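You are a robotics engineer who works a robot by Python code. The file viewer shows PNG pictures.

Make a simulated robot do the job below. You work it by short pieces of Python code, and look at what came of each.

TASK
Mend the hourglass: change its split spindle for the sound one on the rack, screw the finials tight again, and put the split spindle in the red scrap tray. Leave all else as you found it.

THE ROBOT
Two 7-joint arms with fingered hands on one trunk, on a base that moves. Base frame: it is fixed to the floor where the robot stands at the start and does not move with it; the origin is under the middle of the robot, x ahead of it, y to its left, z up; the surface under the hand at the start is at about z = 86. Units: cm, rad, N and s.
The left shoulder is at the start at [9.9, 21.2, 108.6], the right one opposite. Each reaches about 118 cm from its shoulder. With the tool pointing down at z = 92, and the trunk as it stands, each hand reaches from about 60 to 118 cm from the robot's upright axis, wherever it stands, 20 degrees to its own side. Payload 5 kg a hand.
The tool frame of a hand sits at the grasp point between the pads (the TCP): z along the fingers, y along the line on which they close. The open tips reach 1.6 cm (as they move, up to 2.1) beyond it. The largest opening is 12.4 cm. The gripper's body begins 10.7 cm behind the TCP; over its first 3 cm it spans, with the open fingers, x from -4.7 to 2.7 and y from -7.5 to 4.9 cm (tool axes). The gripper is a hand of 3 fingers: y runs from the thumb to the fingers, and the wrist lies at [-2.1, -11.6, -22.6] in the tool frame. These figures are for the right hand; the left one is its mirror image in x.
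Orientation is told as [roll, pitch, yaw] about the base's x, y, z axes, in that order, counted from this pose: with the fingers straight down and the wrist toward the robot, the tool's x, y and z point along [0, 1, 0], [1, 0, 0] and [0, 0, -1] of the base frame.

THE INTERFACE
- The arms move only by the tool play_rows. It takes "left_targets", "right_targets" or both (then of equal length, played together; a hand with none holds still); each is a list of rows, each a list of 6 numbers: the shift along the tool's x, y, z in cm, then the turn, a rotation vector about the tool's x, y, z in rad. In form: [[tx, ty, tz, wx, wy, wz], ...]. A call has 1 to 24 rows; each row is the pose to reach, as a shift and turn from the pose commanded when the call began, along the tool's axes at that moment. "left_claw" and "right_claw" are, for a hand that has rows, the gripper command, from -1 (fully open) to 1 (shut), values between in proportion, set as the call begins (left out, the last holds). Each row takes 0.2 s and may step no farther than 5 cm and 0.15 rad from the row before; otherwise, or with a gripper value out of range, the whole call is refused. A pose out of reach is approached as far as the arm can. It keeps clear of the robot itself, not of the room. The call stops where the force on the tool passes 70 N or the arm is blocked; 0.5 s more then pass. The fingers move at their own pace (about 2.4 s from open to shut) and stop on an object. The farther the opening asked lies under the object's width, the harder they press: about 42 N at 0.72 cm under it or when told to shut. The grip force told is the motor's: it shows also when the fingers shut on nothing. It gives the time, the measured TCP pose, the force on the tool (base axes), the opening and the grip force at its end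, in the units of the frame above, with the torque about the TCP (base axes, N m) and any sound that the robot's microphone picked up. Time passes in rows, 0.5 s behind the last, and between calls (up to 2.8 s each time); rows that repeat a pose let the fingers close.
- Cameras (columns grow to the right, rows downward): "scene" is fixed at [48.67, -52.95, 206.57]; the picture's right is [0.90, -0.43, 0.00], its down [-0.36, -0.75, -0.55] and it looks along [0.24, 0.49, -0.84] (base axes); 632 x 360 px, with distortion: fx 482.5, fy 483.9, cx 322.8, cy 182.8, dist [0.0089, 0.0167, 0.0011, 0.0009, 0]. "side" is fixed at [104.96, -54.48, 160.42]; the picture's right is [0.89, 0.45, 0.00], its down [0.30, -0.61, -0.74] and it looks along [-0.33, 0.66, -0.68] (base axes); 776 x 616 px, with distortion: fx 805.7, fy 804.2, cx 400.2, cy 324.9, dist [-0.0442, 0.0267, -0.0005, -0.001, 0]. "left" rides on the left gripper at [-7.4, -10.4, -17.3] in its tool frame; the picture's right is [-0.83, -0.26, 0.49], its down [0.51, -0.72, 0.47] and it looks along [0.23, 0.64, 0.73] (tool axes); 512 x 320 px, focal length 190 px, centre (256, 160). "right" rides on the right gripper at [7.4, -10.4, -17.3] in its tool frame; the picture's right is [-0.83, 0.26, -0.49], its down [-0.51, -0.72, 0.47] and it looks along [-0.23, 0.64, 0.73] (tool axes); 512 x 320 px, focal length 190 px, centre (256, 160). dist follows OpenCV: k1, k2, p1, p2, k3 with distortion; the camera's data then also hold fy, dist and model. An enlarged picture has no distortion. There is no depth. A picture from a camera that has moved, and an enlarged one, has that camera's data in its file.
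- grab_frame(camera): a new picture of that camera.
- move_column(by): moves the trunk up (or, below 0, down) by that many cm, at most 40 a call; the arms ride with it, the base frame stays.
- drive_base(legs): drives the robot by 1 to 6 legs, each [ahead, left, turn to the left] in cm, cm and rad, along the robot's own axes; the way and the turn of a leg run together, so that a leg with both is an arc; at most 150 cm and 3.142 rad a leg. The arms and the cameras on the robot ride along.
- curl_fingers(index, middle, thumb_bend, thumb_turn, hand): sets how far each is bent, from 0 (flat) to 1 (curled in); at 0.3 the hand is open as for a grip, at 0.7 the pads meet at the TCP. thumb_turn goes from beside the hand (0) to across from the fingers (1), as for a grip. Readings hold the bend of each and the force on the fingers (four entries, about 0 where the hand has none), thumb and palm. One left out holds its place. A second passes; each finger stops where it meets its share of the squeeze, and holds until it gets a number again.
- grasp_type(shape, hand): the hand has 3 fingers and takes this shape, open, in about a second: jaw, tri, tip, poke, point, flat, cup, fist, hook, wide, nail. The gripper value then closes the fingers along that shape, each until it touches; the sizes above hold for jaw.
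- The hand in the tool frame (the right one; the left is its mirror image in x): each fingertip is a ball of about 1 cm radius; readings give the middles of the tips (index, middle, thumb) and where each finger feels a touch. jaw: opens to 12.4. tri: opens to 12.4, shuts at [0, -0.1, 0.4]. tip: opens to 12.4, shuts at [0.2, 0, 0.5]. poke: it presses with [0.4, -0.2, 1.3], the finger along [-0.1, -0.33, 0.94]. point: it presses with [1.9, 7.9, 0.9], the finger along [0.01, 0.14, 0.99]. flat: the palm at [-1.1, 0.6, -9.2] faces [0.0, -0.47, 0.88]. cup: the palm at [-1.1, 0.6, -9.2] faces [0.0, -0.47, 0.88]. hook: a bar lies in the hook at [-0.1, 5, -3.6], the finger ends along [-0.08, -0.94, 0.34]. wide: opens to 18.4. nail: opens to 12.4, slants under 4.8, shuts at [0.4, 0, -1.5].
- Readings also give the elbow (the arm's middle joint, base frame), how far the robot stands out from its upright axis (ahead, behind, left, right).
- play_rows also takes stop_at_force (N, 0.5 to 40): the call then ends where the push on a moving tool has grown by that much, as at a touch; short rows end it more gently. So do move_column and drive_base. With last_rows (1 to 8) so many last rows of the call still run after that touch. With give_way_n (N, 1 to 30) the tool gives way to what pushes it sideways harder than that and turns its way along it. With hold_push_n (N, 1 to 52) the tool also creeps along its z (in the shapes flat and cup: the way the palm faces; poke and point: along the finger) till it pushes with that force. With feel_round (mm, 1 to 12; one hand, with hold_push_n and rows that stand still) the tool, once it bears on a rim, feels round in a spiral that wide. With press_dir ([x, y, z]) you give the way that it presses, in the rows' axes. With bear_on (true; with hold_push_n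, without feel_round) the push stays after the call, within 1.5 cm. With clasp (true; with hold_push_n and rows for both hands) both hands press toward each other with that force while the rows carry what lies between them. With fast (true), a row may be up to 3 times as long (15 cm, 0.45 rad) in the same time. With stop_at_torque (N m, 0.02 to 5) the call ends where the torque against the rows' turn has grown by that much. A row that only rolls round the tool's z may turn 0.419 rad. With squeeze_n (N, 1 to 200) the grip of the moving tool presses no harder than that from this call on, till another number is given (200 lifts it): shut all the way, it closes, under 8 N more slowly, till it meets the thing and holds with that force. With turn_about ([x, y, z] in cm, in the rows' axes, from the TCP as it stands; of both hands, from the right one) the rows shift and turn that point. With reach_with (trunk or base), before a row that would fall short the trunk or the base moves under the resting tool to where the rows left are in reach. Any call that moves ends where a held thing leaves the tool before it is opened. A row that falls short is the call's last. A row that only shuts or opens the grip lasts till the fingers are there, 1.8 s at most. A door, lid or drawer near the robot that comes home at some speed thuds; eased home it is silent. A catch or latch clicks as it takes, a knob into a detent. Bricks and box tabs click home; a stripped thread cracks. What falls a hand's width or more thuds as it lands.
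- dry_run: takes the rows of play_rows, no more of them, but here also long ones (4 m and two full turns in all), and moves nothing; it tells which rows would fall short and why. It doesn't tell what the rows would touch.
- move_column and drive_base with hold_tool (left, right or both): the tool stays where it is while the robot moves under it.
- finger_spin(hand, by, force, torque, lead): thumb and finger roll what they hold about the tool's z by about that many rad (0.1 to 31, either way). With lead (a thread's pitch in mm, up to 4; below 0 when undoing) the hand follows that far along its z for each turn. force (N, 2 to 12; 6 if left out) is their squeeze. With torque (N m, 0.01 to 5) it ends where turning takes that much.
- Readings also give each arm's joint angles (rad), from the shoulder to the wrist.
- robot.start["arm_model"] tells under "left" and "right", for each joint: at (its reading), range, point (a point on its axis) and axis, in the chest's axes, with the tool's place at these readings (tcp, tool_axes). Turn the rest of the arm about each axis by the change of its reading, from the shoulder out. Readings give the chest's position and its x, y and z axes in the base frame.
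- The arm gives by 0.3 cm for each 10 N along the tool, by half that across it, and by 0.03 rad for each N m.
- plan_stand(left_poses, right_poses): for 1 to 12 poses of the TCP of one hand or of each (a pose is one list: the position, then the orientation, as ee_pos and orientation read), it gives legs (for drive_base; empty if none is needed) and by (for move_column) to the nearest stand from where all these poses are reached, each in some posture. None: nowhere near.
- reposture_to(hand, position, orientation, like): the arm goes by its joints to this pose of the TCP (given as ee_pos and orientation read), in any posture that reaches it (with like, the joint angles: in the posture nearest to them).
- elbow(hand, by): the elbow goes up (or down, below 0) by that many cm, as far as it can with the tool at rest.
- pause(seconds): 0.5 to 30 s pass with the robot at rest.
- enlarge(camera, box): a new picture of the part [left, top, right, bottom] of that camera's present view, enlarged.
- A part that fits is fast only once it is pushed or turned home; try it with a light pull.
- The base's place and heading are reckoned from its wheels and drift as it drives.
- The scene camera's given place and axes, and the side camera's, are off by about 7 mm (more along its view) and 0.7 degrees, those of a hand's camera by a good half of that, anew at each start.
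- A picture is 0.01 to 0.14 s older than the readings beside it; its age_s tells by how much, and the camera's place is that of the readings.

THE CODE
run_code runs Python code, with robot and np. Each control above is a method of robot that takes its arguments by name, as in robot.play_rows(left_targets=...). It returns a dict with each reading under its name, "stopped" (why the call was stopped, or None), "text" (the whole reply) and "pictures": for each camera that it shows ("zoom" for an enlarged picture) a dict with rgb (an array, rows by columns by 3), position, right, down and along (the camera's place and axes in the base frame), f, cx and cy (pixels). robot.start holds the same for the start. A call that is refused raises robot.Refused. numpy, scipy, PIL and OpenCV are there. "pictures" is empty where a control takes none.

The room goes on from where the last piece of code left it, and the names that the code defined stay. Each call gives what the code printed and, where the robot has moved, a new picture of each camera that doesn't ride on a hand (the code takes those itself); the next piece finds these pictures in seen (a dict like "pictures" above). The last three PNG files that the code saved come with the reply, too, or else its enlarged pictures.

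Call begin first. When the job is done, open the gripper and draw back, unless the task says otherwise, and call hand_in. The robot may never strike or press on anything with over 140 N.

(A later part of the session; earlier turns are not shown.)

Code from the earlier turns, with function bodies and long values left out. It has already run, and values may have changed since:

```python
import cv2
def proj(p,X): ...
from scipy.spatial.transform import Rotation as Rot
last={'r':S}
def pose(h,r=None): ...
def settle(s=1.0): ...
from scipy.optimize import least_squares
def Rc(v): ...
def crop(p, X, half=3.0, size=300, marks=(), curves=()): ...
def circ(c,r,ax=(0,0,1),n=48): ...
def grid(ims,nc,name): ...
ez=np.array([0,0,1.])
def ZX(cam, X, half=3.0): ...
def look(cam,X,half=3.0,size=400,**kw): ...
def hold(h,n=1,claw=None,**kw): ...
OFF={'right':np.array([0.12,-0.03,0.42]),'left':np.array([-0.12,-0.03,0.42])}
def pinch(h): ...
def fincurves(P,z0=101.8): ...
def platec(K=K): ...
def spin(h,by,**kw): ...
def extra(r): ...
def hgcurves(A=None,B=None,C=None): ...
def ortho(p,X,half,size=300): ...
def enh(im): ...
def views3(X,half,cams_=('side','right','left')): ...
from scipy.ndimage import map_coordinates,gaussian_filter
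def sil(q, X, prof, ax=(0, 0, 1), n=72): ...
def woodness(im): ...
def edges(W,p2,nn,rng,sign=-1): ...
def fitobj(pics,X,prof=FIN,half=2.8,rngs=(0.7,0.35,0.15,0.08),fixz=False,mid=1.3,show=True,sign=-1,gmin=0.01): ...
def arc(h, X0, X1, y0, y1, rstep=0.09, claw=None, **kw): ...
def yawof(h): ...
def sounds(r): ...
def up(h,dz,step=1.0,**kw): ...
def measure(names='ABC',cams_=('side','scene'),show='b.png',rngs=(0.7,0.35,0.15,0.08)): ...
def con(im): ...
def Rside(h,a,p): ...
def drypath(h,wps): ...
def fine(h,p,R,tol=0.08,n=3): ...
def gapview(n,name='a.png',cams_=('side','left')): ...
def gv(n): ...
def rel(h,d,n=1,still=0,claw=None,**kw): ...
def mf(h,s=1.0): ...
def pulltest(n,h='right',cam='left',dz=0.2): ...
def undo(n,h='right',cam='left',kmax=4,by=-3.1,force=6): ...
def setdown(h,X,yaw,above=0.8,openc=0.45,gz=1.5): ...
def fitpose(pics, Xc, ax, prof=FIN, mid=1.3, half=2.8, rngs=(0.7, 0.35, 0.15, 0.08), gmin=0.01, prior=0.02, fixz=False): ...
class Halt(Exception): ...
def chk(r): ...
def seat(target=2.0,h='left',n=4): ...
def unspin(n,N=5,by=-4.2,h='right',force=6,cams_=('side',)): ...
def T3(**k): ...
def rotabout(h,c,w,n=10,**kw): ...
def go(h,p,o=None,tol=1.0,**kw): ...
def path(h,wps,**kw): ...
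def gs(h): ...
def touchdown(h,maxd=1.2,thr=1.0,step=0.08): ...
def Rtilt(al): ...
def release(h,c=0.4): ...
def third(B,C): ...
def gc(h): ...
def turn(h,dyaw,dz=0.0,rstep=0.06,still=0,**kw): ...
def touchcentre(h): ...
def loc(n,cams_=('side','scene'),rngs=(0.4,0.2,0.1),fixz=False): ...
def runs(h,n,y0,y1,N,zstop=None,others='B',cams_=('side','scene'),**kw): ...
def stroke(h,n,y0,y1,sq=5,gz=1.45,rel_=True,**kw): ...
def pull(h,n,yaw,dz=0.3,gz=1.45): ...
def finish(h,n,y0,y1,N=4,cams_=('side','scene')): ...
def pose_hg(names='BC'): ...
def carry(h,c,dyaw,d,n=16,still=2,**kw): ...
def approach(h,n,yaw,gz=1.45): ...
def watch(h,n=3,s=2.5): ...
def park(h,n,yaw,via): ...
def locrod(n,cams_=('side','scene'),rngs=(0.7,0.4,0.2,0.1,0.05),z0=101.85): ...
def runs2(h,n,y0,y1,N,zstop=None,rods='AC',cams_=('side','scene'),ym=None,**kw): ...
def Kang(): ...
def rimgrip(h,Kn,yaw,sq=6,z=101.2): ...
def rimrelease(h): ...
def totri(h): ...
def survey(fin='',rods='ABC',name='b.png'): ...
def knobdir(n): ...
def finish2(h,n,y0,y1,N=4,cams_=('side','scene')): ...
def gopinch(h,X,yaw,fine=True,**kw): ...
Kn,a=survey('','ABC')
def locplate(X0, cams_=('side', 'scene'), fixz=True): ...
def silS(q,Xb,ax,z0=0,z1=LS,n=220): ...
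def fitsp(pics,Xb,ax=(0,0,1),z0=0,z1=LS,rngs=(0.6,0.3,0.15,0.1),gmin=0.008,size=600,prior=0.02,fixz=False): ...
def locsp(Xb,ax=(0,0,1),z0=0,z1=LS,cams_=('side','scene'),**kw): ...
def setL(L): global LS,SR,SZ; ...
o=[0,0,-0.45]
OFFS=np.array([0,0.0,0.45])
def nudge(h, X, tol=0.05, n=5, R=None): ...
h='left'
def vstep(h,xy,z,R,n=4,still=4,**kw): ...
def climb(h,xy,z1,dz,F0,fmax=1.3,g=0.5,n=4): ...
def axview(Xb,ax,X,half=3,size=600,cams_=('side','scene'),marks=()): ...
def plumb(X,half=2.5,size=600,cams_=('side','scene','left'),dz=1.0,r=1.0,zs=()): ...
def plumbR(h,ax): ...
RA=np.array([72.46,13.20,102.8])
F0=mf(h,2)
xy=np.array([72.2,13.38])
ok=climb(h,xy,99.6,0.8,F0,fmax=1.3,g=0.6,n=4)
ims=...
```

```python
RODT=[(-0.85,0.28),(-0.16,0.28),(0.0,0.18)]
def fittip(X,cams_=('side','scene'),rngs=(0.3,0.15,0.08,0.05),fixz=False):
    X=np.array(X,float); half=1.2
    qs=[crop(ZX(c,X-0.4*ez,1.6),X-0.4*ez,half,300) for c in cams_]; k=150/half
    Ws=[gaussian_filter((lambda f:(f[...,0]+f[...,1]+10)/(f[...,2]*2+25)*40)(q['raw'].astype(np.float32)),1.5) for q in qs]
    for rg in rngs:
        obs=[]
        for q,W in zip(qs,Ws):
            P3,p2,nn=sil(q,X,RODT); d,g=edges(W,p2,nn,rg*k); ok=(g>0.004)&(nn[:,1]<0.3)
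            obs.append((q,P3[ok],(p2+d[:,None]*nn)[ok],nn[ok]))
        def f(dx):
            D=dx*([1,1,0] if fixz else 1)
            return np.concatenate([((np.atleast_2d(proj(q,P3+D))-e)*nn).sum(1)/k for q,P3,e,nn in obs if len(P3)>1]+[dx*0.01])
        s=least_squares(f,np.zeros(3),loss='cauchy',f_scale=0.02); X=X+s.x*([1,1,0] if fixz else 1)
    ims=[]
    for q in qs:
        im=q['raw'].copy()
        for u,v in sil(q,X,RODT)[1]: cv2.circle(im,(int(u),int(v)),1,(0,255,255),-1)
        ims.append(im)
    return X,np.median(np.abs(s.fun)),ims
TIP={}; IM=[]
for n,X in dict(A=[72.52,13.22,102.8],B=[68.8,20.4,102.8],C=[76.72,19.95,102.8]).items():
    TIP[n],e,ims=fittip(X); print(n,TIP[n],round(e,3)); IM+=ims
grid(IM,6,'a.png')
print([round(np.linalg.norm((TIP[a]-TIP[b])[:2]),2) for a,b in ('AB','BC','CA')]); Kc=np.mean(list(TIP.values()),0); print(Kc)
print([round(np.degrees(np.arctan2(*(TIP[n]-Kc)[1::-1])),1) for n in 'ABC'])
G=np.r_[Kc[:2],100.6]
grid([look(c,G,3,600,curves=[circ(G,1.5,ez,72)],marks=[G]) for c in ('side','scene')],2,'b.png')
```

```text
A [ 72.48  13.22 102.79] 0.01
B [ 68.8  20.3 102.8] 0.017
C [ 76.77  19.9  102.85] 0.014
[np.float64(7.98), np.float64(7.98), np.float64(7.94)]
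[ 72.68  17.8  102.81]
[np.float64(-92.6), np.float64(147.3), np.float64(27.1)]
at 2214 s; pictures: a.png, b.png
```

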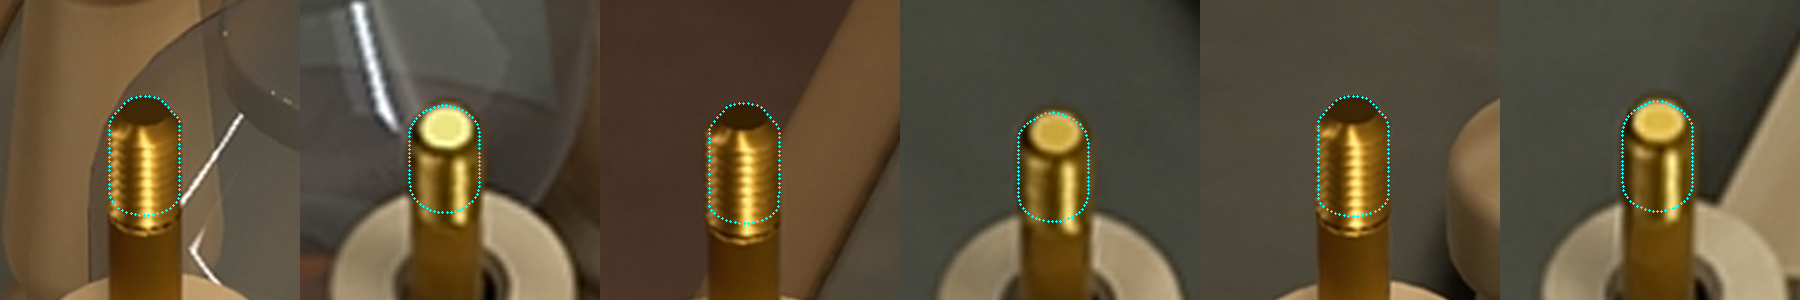

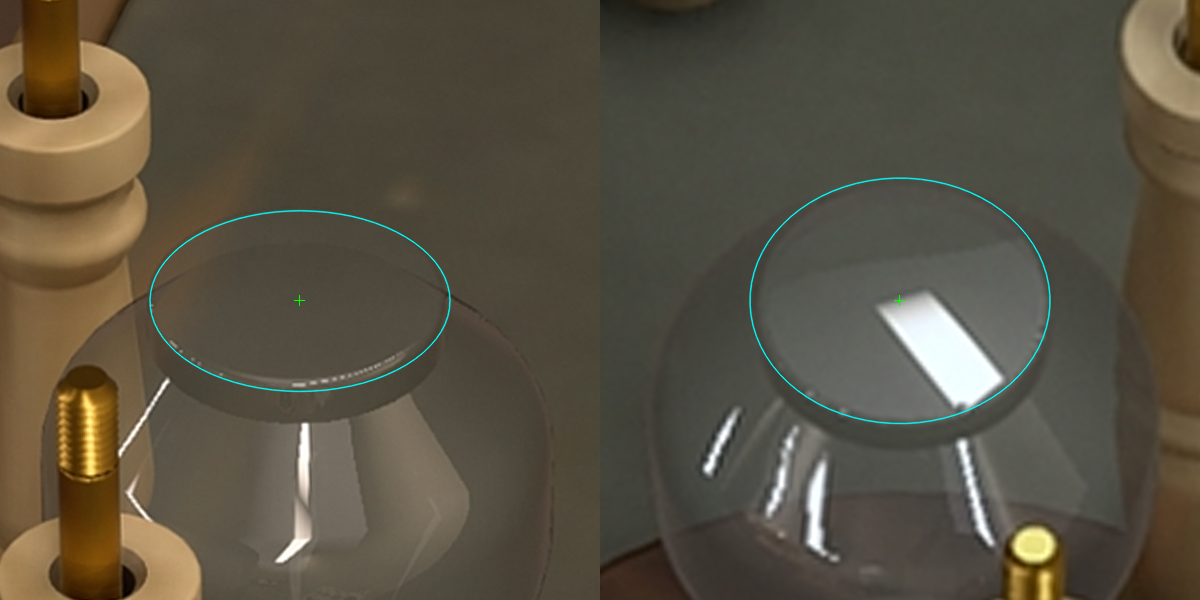

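```python
RH=4.6; ANG=dict(A=-92.7,B=147.3,C=27.3)
def holes(C,th,Q=np.eye(3)): return {n:np.array(C)+Q@(RH*np.array([np.cos(np.radians(a)+th),np.sin(np.radians(a)+th),0])) for n,a in ANG.items()}
def findhole(p,X,rng=0.6,r=0.37):
    half=rng+0.75; size=int(half*2*60); im=ortho(p,X,half,size); g=np.log(im[...,0].astype(np.float32)+6)
    n=int(0.62*60); yy,xx=np.mgrid[-n:n+1,-n:n+1]/60; rr=np.hypot(xx,yy)
    a=(rr<r-0.04).astype(np.float32); b=((rr>r+0.04)&(rr<0.6)).astype(np.float32); ker=b/b.sum()-a/a.sum()
    s=cv2.filter2D(g,-1,ker); m=int(0.75*60); s2=s[m:-m,m:-m]; v,u=np.unravel_index(s2.argmax(),s2.shape); u+=m; v+=m
    Y=np.array(X)+np.array([-(v+0.5-size/2),-(u+0.5-size/2),0])/60
    im=im.copy(); cv2.circle(im,(int(u),int(v)),int(r*60),(0,255,255),1)
    return Y,float(s2.max()),cv2.resize(im,(200,200))
def fitplate(C,th,cams_=('side','scene'),rng=0.6,skip=(),flat=False,name='a.png',smin=0.25,zfix=False):
    C=np.array(C,float); H=holes(C,th); obs=[]; IM=[]
    for c in cams_:
        for n in 'ABC':
            if (c,n) in skip: IM.append(np.zeros((200,200,3),np.uint8)); continue
            p=ZX(c,H[n],2.2) if c=='left' or n=='A' or True else p
            Y,s,im=findhole(p,H[n],rng); IM.append(im)
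            if s>smin: obs.append((c,n,np.array(p['position']),Y))
            else: print('  weak',c,n,round(s,2))
    def f(x):
        Q=Rot.from_rotvec([x[4],x[5],0]).as_matrix(); HH=holes(C+x[:3],th+x[3],Q); out=[]
        for c,n,o_,Y in obs:
            d=(Y-o_)/np.linalg.norm(Y-o_); e=HH[n]-o_; out+=list(e-d*(e@d))
        return np.r_[out,x[4:]*(100 if flat else 0.3),x[2]*(10 if zfix else 0.02)]
    s=least_squares(f,np.zeros(6),loss='soft_l1',f_scale=0.05); x=s.x
    print('plate top centre',C+x[:3],'turn deg %.2f'%np.degrees(th+x[3]),'rotvec tilt deg',np.degrees(x[4:]),'res %.3f'%np.abs(s.fun).max(),len(obs))
    if name: grid(IM,3,name)
    return C+x[:3],th+x[3],x[4:]
go(h,[72,45,115],o,step=3)
PC,PT,_=fitplate([87.93,58.79,87.3],0,rng=0.8)
PC,PT,_=fitplate(PC,PT,rng=0.4,flat=True)
```

```text
plate top centre [87.97 58.74 87.66] turn deg -1.24 rotvec tilt deg [ 0.17 -0.02] res 0.050 6
plate top centre [87.98 58.74 87.66] turn deg -1.39 rotvec tilt deg [ 0. -0.] res 0.036 6
at 2215 s; pictures: scene, side, a.png
```

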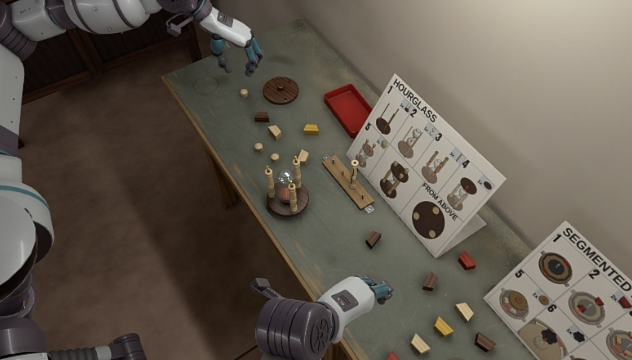

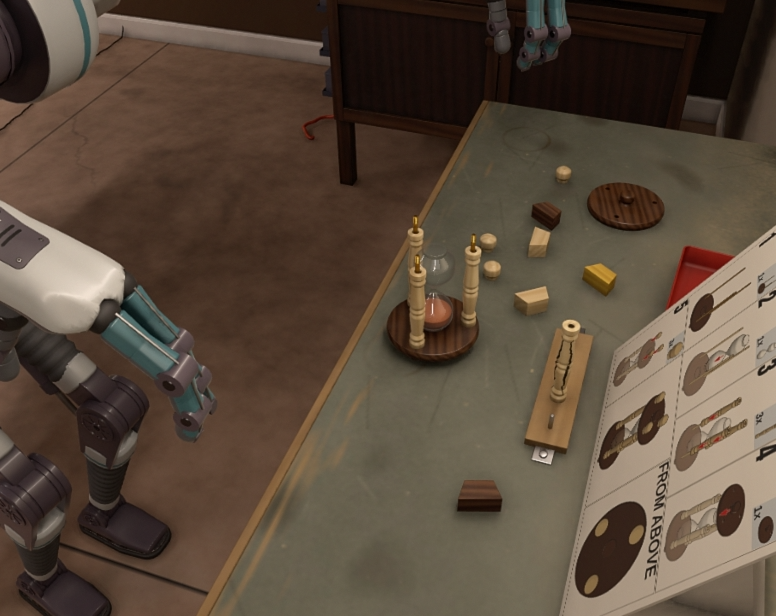

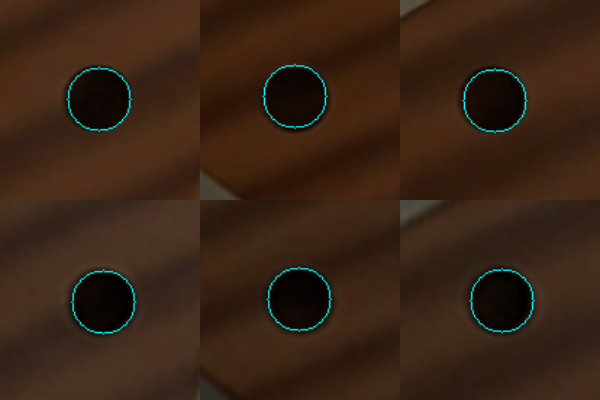

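```python
o3=[0,0,-0.3]; OFF[h]=OFFS.copy()
XK=np.array([87.98,58.93,88.66])
go(h,XK+12*ez,o3,step=3); hold(h,4,0.45)
chk(gopinch(h,XK+3*ez,-0.3,step=1.5)); chk(gopinch(h,XK+0.1*ez,-0.3,step=0.5,stop_at_force=2.5)); print(nudge(h,XK,n=6)); settle(1); print(gc(h),mf(h))
f0=mf(h); hold(h,8,1.0,squeeze_n=5); watch(h,2,2.0); hold(h,3,1.0,squeeze_n=6.3); watch(h,2,2.0); print(mf(h)-f0,gc(h))
grid([look(c,XK,7,600) for c in ('side','scene','left')],3,'a.png')
```

```text
[0.04 0.06 0.06]
[87.94 58.85 88.6 ] [-0.1   0.16  0.96]
  w 1.38 [[-1.22, 1.56, 0.58], [1.18, 1.52, 0.5], [0.04, -2.07, 0.4]] [[-0.84, 1.06, 0.48], [0.67, 0.87, 0.47], [-0.28, -1.62, 0.78]] [3.1, 3.1, 0.1, 0.0, 7.2, 0.0] [-0.2  -0.16]
  w 1.38 [[-1.22, 1.56, 0.58], [1.18, 1.52, 0.5], [0.06, -2.03, 0.41]] [[-0.79, 1.01, 0.46], [0.79, 0.91, 0.49], [-0.19, -1.6, 0.84]] [2.9, 3.5, 0.0, 0.0, 7.2, 0.0] [-0.07 -0.14]
  w 1.43 [[-1.23, 1.6, 0.45], [1.18, 1.52, 0.5], [0.06, -2.03, 0.41]] [[-0.81, 1.03, 0.67], [0.73, 0.85, 0.49], [-0.23, -1.47, 0.6]] [3.1, 3.5, 0.0, 0.0, 6.7, 0.0] [-0.15 -0.1 ]
  w 1.43 [[-1.23, 1.6, 0.45], [1.18, 1.52, 0.5], [0.06, -2.03, 0.41]] [[-0.81, 0.98, 0.69], [0.7, 0.92, 0.44], [-0.27, -1.55, 0.67]] [3.1, 3.5, 0.0, 0.1, 6.8, 0.0] [-0.12 -0.14]
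[-0.47  0.3   1.29] [87.92 58.91 88.6 ]
at 2249 s; pictures: scene, side, a.png
```

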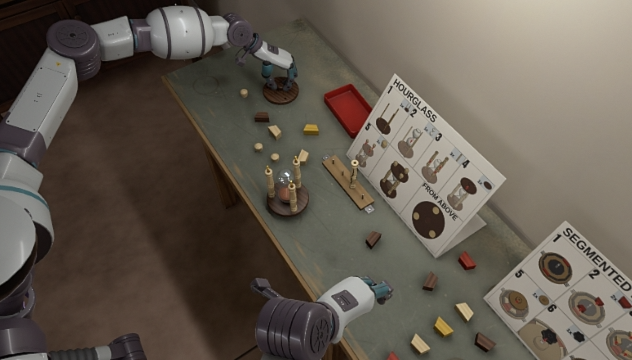

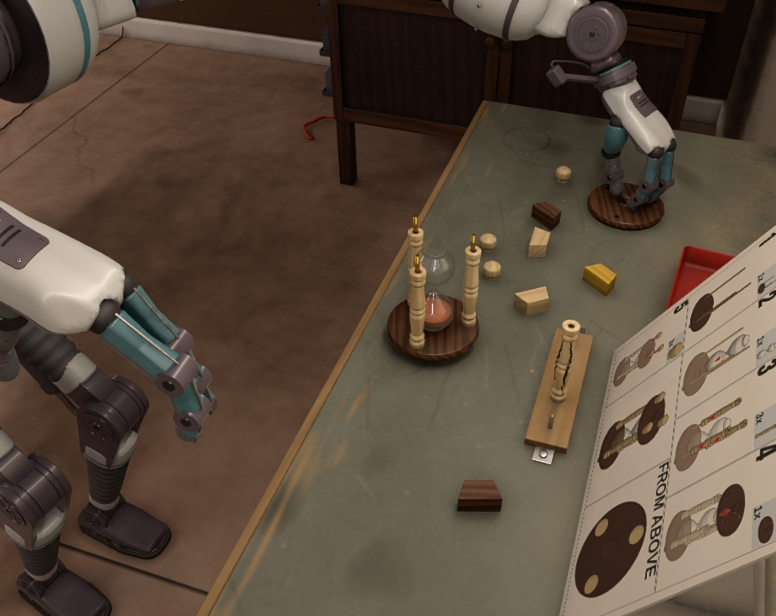

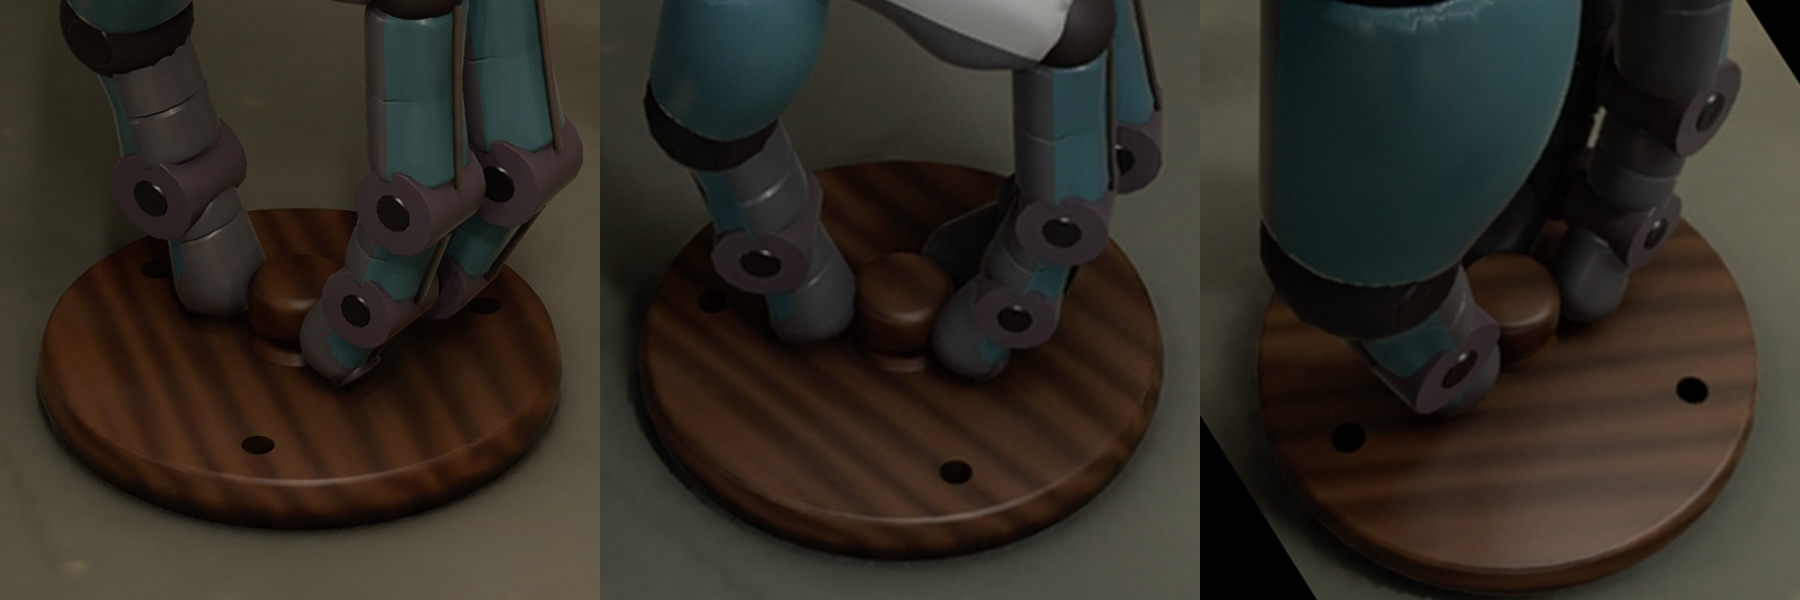

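```python
rel(h,[0,0,1.0],6,3); watch(h,3,2.5); print(mf(h),gc(h))
PC1,PT1,tl=fitplate(PC+[0,0,1.0],PT,cams_=('side','scene','left'),rng=0.5,skip=[('scene','C'),('left','C')],name='b.png')
grid([look(c,gc(h),7,600) for c in ('side','scene','left')],3,'a.png')
```

```text
w 1.43 [[-1.23, 1.6, 0.45], [1.18, 1.52, 0.5], [0.06, -2.03, 0.41]] [[-0.81, 1.02, 0.5], [0.68, 0.93, 0.45], [-0.07, -1.27, 0.48]] [2.7, 3.3, 0.0, 0.0, 5.4, 0.1] [-0.12 -0.01]
  w 1.53 [[-1.23, 1.6, 0.45], [1.2, 1.5, 0.52], [-0.12, -1.97, 0.34]] [[-0.79, 0.93, 0.48], [0.62, 0.87, 0.48], [-0.15, -1.21, 0.42]] [2.9, 2.9, 0.0, 0.0, 5.7, 0.0] [-0.13 -0.04]
  w 1.75 [[-1.35, 1.64, 0.37], [1.2, 1.5, 0.52], [0.0, -2.01, 0.32]] [[-0.7, 0.99, 0.47], [0.73, 0.87, 0.53], [-0.1, -1.28, 0.57]] [3.3, 2.6, 0.0, 0.1, 5.5, 0.0] [-0.07 -0.05]
[ 0.2  -0.18 -1.39] [87.9  58.93 89.52]
plate top centre [88.01 58.82 88.55] turn deg -3.30 rotvec tilt deg [-0.98 -0.87] res 0.083 7
at 2259 s; pictures: scene, side, b.png, a.png
```

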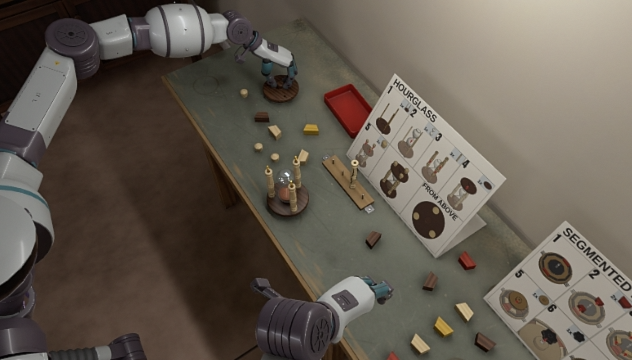

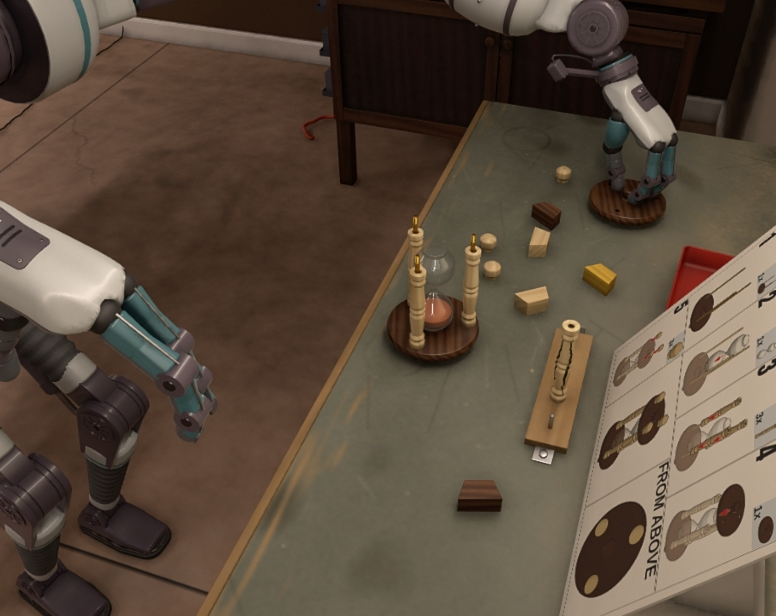

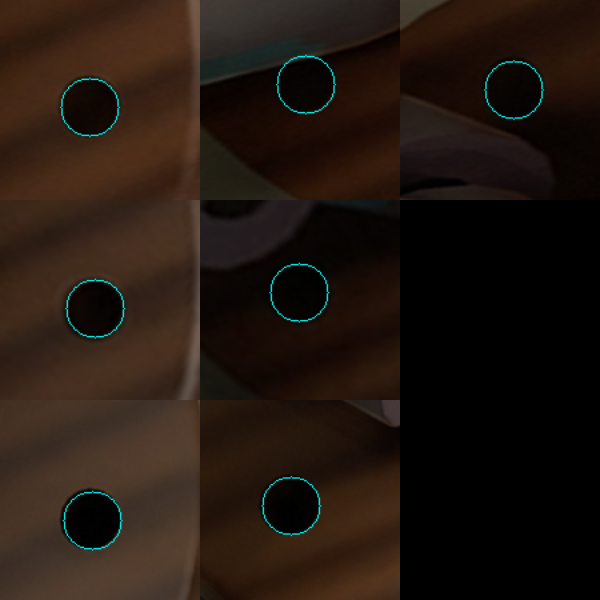

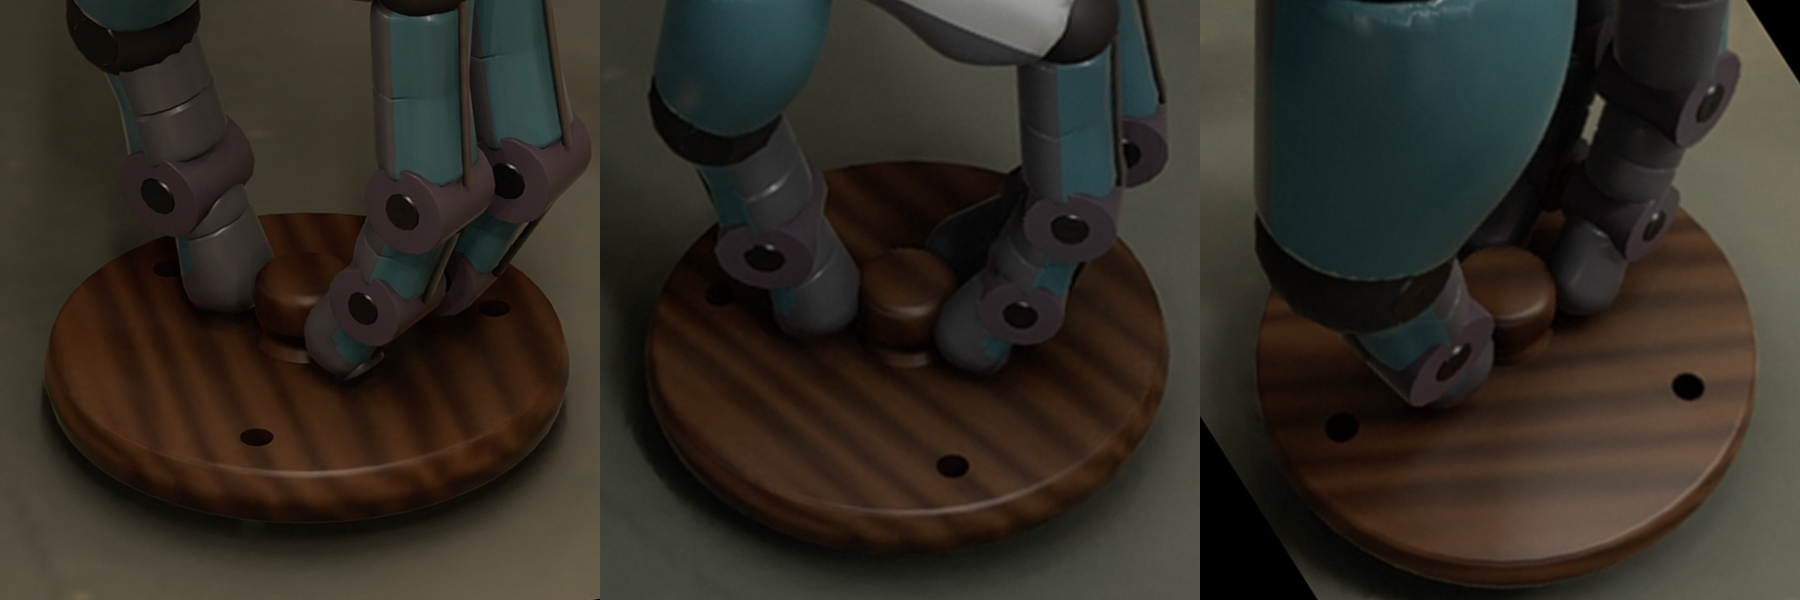

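```python
SK=[('scene','C'),('left','C'),('side','B'),('scene','B')]
watch(h,4,5.0); print(gc(h))
PC1,PT1,tl=fitplate(PC1,PT1,cams_=('side','scene','left'),rng=0.4,skip=SK,name='b.png')
```

```text
w 1.7 [[-1.33, 1.77, 0.52], [1.2, 1.5, 0.52], [0.0, -2.0, 0.34]] [[-0.79, 1.07, 0.56], [0.73, 1.0, 0.49], [-0.09, -1.37, 0.46]] [3.6, 2.7, 0.1, 0.0, 5.6, 0.1] [-0.07 -0.01]
  w 1.69 [[-1.28, 1.55, 0.51], [1.2, 1.5, 0.52], [0.0, -2.0, 0.34]] [[-0.75, 1.01, 0.53], [0.68, 0.97, 0.49], [-0.2, -1.3, 0.44]] [3.4, 3.0, 0.1, 0.0, 5.8, 0.1] [-0.07 -0.03]
  w 1.51 [[-1.17, 1.64, 0.4], [1.2, 1.5, 0.52], [-0.02, -1.95, 0.34]] [[-0.76, 1.1, 0.52], [0.65, 0.95, 0.5], [-0.02, -1.14, 0.4]] [3.9, 2.9, 0.1, 0.0, 5.4, 0.0] [-0.16  0.06]
  w 1.54 [[-1.24, 1.68, 0.52], [1.2, 1.5, 0.52], [-0.02, -1.95, 0.34]] [[-0.83, 1.04, 0.44], [0.72, 1.02, 0.51], [-0.09, -1.18, 0.41]] [3.7, 3.7, 0.1, 0.0, 5.5, 0.1] [-0.07  0.07]
[87.9  58.93 89.52]
plate top centre [88.03 58.82 88.45] turn deg -1.06 rotvec tilt deg [-0.92 -2.05] res 0.068 5
at 2279 s; pictures: scene, side, b.png
```

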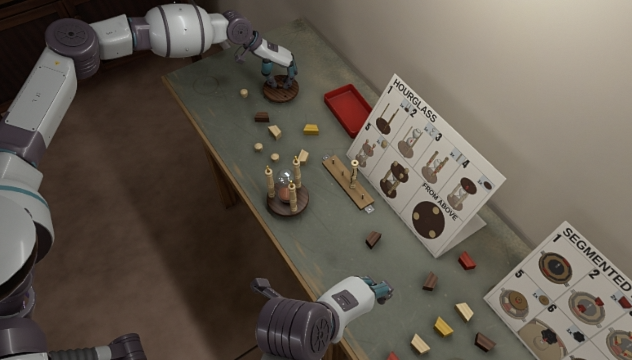

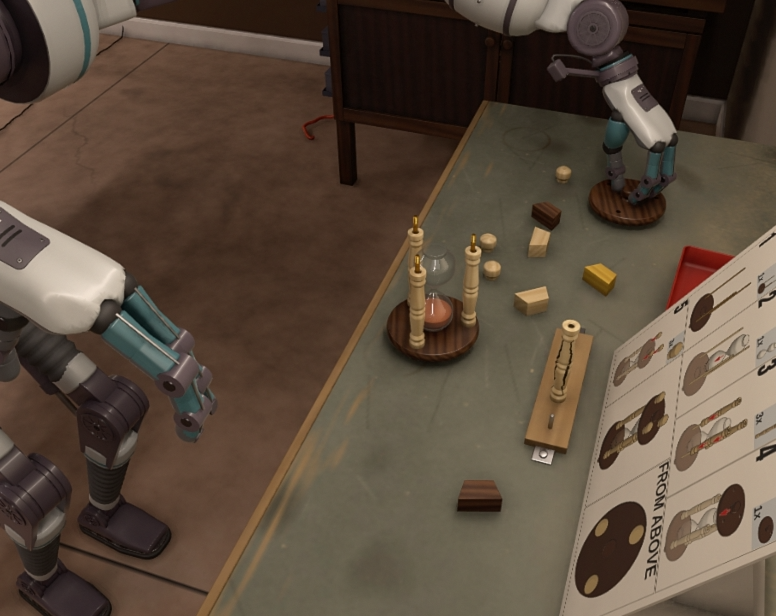

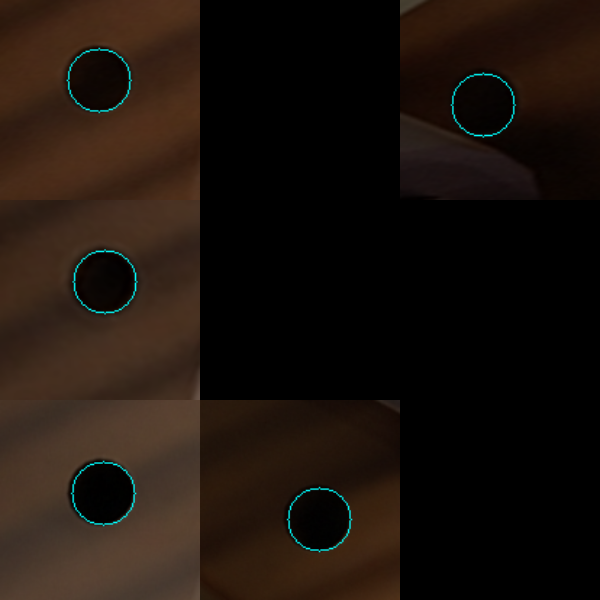

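```python
for i in range(4):
    watch(h,1,5.0)
    PC1,PT1,tl=fitplate(PC1,PT1,cams_=('side','scene','left'),rng=0.4,skip=SK,name='b.png')
```

```text
w 1.54 [[-1.24, 1.68, 0.52], [1.2, 1.5, 0.52], [-0.02, -1.95, 0.34]] [[-0.82, 0.88, 0.52], [0.76, 1.05, 0.49], [-0.03, -1.2, 0.37]] [3.7, 3.7, 0.1, 0.0, 5.5, 0.0] [0.06 0.04]
plate top centre [88.03 58.83 88.44] turn deg -1.11 rotvec tilt deg [-1.02 -2.08] res 0.068 5
  w 1.59 [[-1.22, 1.58, 0.51], [1.2, 1.5, 0.52], [0.24, -2.03, 0.27]] [[-0.82, 1.05, 0.57], [0.62, 0.98, 0.53], [-0.02, -1.27, 0.43]] [3.6, 3.8, 0.1, 0.0, 5.8, 0.1] [-0.13 -0.  ]
plate top centre [88.02 58.86 88.45] turn deg -2.26 rotvec tilt deg [-1.1  -1.74] res 0.073 5
  w 1.66 [[-1.25, 1.77, 0.5], [1.2, 1.5, 0.52], [0.02, -2.05, 0.31]] [[-0.78, 0.98, 0.47], [0.65, 0.85, 0.54], [-0.08, -1.33, 0.51]] [3.7, 3.5, 0.1, 0.1, 5.7, 0.0] [-0.15 -0.08]
plate top centre [88.   58.85 88.45] turn deg -0.77 rotvec tilt deg [-0.55 -1.72] res 0.062 5
  w 1.69 [[-1.16, 1.62, 0.49], [1.2, 1.5, 0.52], [0.02, -2.05, 0.31]] [[-0.74, 0.97, 0.55], [0.73, 0.93, 0.5], [-0.06, -1.3, 0.52]] [3.6, 3.8, 0.0, 0.0, 5.8, 0.1] [-0.03 -0.04]
plate top centre [88.   58.86 88.47] turn deg -1.64 rotvec tilt deg [-0.55 -1.64] res 0.070 5
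at 2299 s; pictures: scene, side, b.png
```

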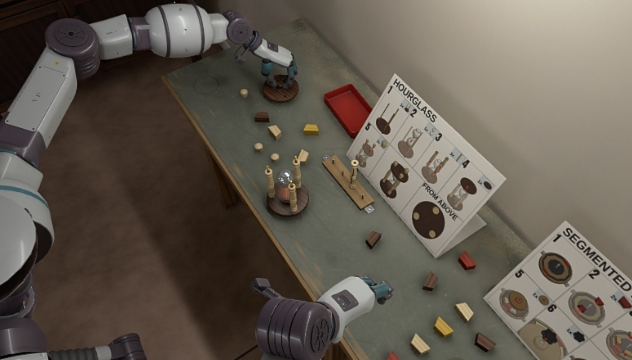

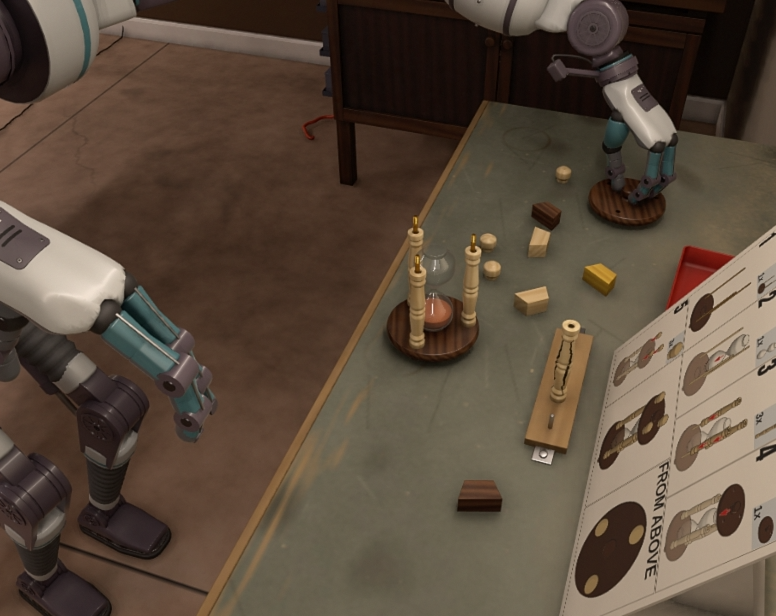

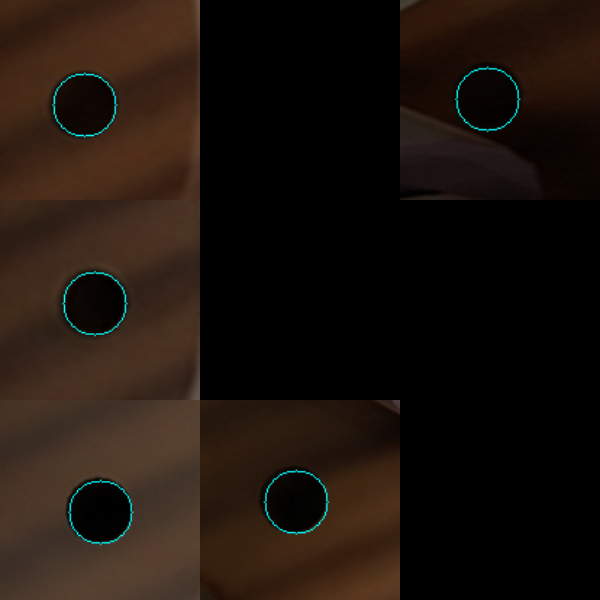

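```python
DP=PC1-gc(h); print(DP)
Rq=Rot.from_rotvec(np.radians([0.6,1.7,1.5])).as_matrix()@pose(h)[1]
up(h,18,step=1.2)
chk(gopinch(h,np.r_[Kc[:2]-DP[:2],107.5],Rq,step=1.5,fine=False))
chk(gopinch(h,np.r_[Kc[:2]-DP[:2],106.5],Rq,step=0.5)); gs(h); print(gc(h))
PC1,PT1,tl=fitplate(gc(h)+DP,0,cams_=('side','scene','left'),rng=0.5,skip=[],name='b.png')
grid([look(c,gc(h)-2*ez,8,600) for c in ('side','scene','left')],3,'a.png')
```

```text
[ 0.1  -0.07 -1.05]
  grip 1.56 [[-1.16, 1.62, 0.49], [1.2, 1.5, 0.52], [0.02, -2.05, 0.31]] [3.9, 3.0, 0.1, 0.0, 5.0, 0.1]
[ 72.54  17.97 106.55]
  weak scene C 0.2
  weak left C 0.02
plate top centre [ 72.58  17.77 105.37] turn deg 0.75 rotvec tilt deg [1.75 2.68] res 0.043 7
at 2315 s; pictures: scene, side, b.png, a.png
```

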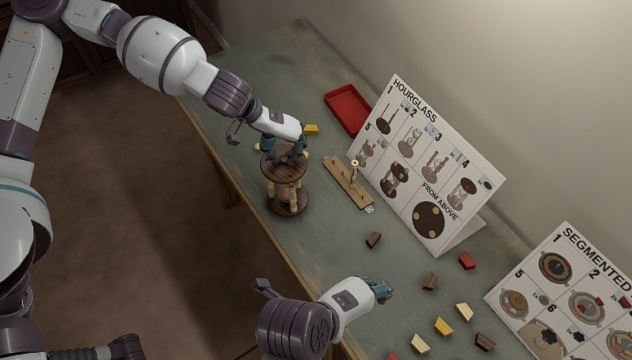

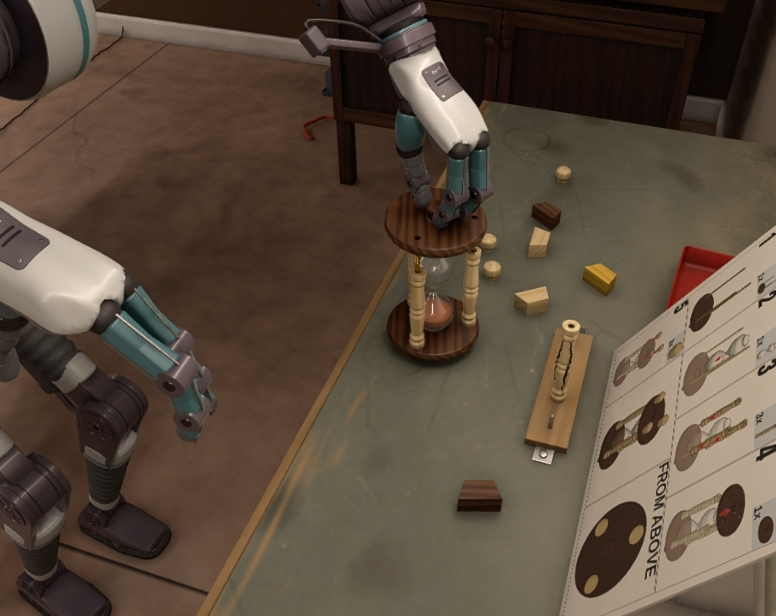

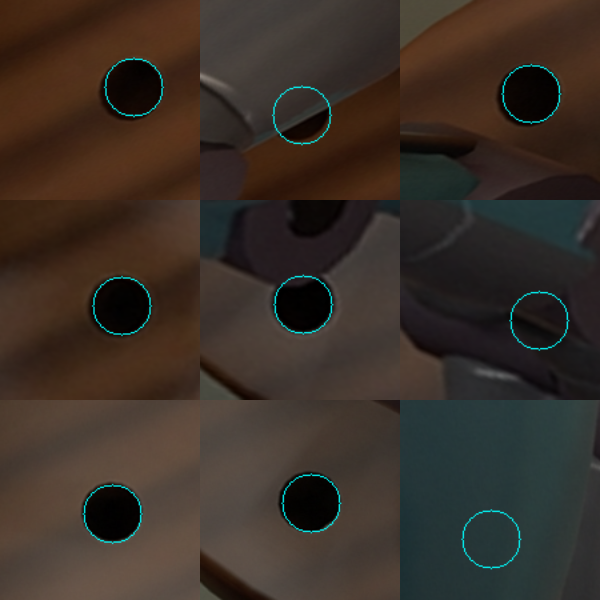

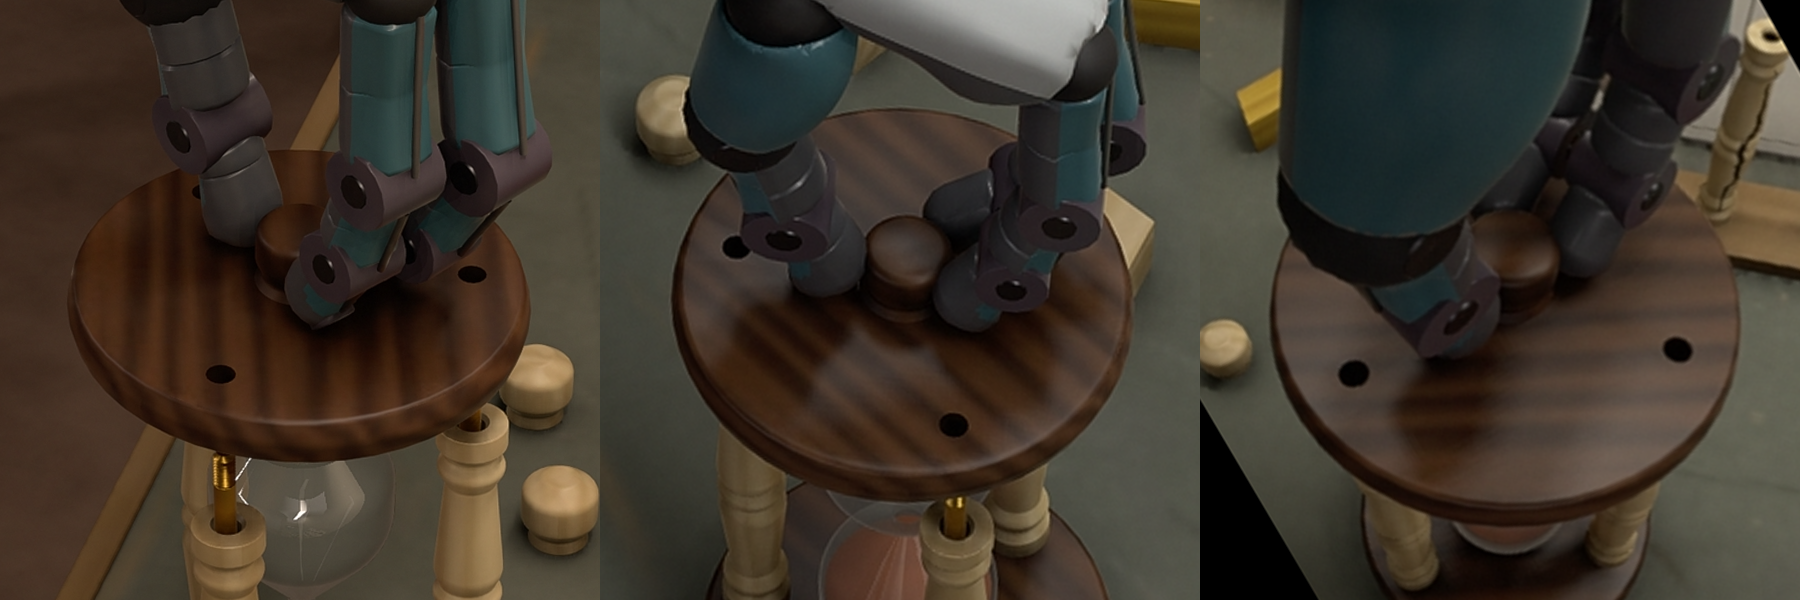

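```python
SK=[('scene','C'),('left','C'),('side','B')]
DP=PC1-gc(h)
Rq=Rot.from_rotvec(np.radians([-1.2,-1.9,-0.75])).as_matrix()@pose(h)[1]
chk(gopinch(h,np.r_[Kc[:2]-DP[:2],105.75],Rq,step=0.4)); gs(h); print(gc(h))
PC1,PT1,tl=fitplate(gc(h)+DP,0,cams_=('side','scene','left'),rng=0.4,skip=SK,name='b.png')
print(PC1-Kc)
fitplate(PC1,PT1,cams_=('side','scene'),rng=0.3,skip=SK,name=None,flat=True)
grid([look(c,gc(h)-2*ez,8,600) for c in ('side','scene','left')],3,'a.png')
```

```text
grip 1.56 [[-1.16, 1.62, 0.49], [1.2, 1.5, 0.52], [0.02, -2.05, 0.31]] [4.0, 3.0, 0.1, 0.1, 5.0, 0.0]
[ 72.68  17.93 105.78]
plate top centre [ 72.66  17.74 104.7 ] turn deg -0.22 rotvec tilt deg [0.77 0.96] res 0.046 6
[-0.02 -0.06  1.89]
plate top centre [ 72.66  17.88 104.56] turn deg -0.40 rotvec tilt deg [0. 0.] res 0.030 4
at 2318 s; pictures: scene, side, b.png, a.png
```

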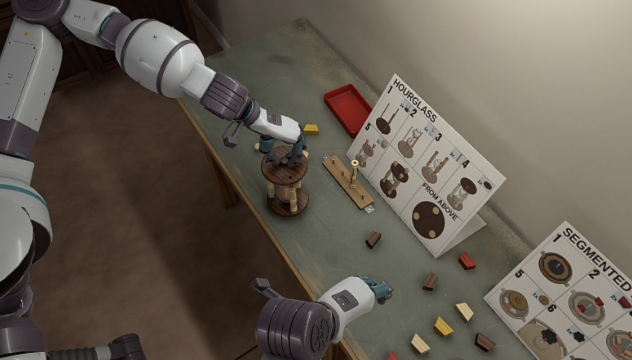

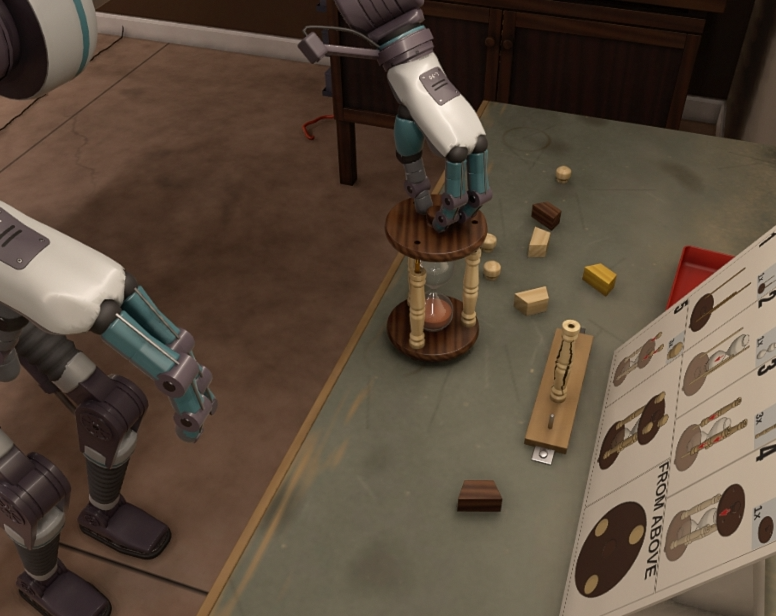

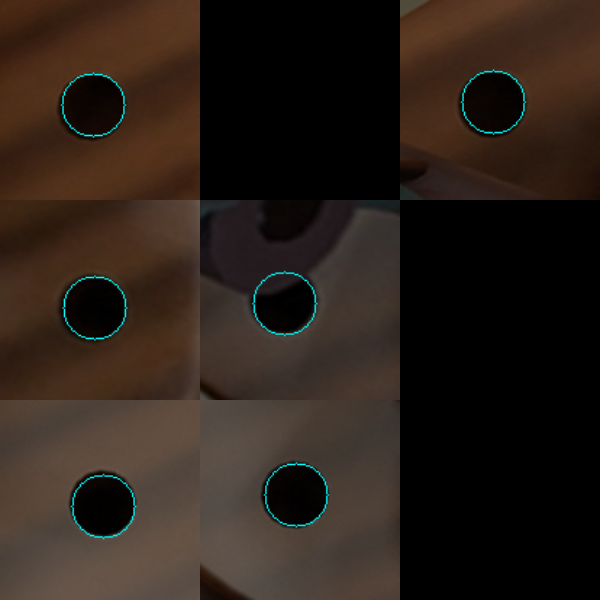

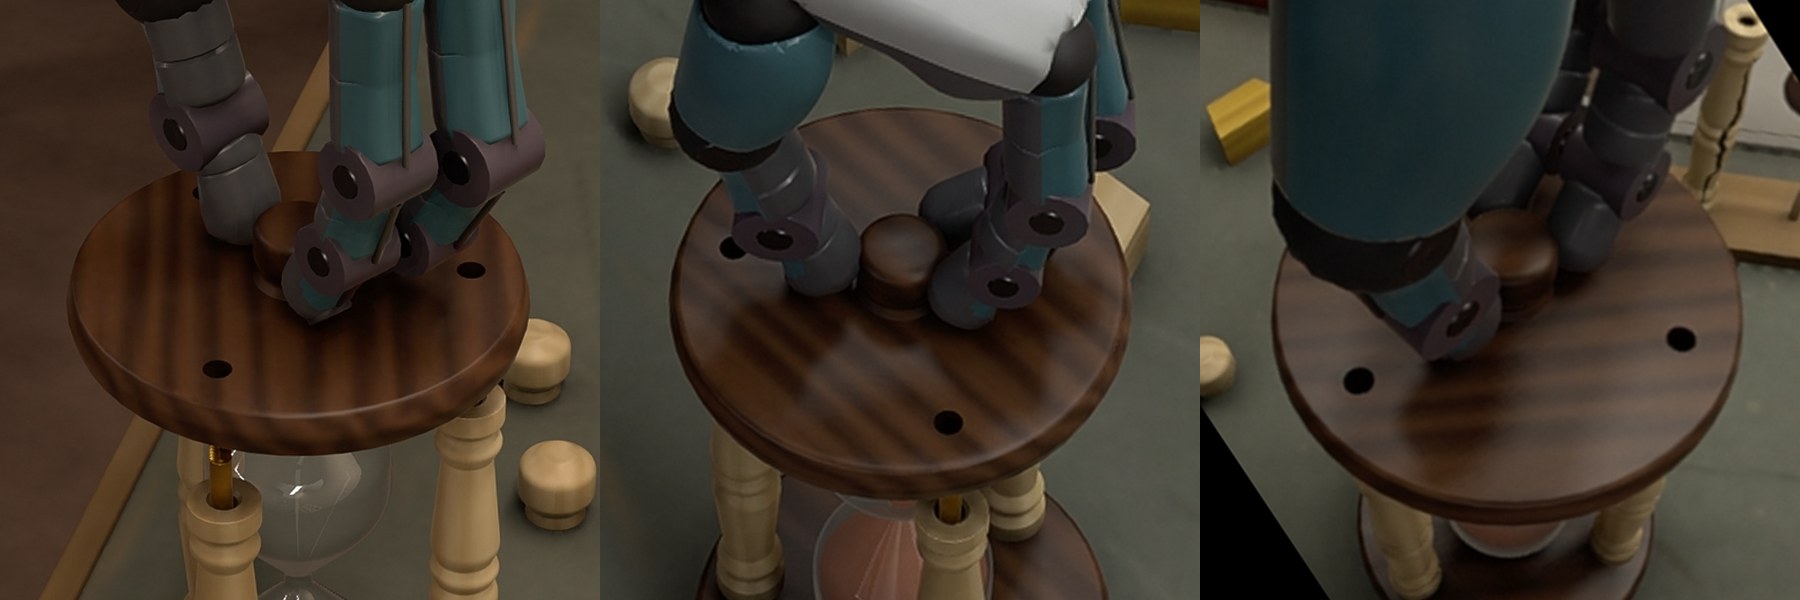

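```python
F0=mf(h,1.5); print(F0)
xy=np.array([72.70,17.93])
ok=climb(h,xy,104.3,0.22,F0,fmax=0.95,g=0.7,n=2)
PC1,PT1,tl=fitplate(gc(h)+DP,0,cams_=('side','scene','left'),rng=0.4,skip=SK,name='b.png')
grid([look(c,gc(h)-2*ez,8,600) for c in ('side','scene','left')],3,'a.png')
```

```text
[ 0.03 -0.08 -1.08]
[ 72.7  17.9 105.6] [ 0.05  0.09 -0.11] [4.0, 3.0, 0.0, 0.1, 5.1, 0.0] 1.56
[ 72.54  18.01 105.44] [ 0.19 -0.18 -0.33] [3.8, 2.8, 0.0, 0.0, 4.5, 0.0] 1.36
[ 72.76  17.96 105.2 ] [-0.44 -0.47  1.09] [3.6, 3.0, 0.1, 0.1, 6.0, 0.0] 1.35
FORCE
plate top centre [ 72.79  17.84 104.04] turn deg -0.09 rotvec tilt deg [-0.1   1.96] res 0.059 6
at 2324 s; pictures: scene, side, b.png, a.png
```

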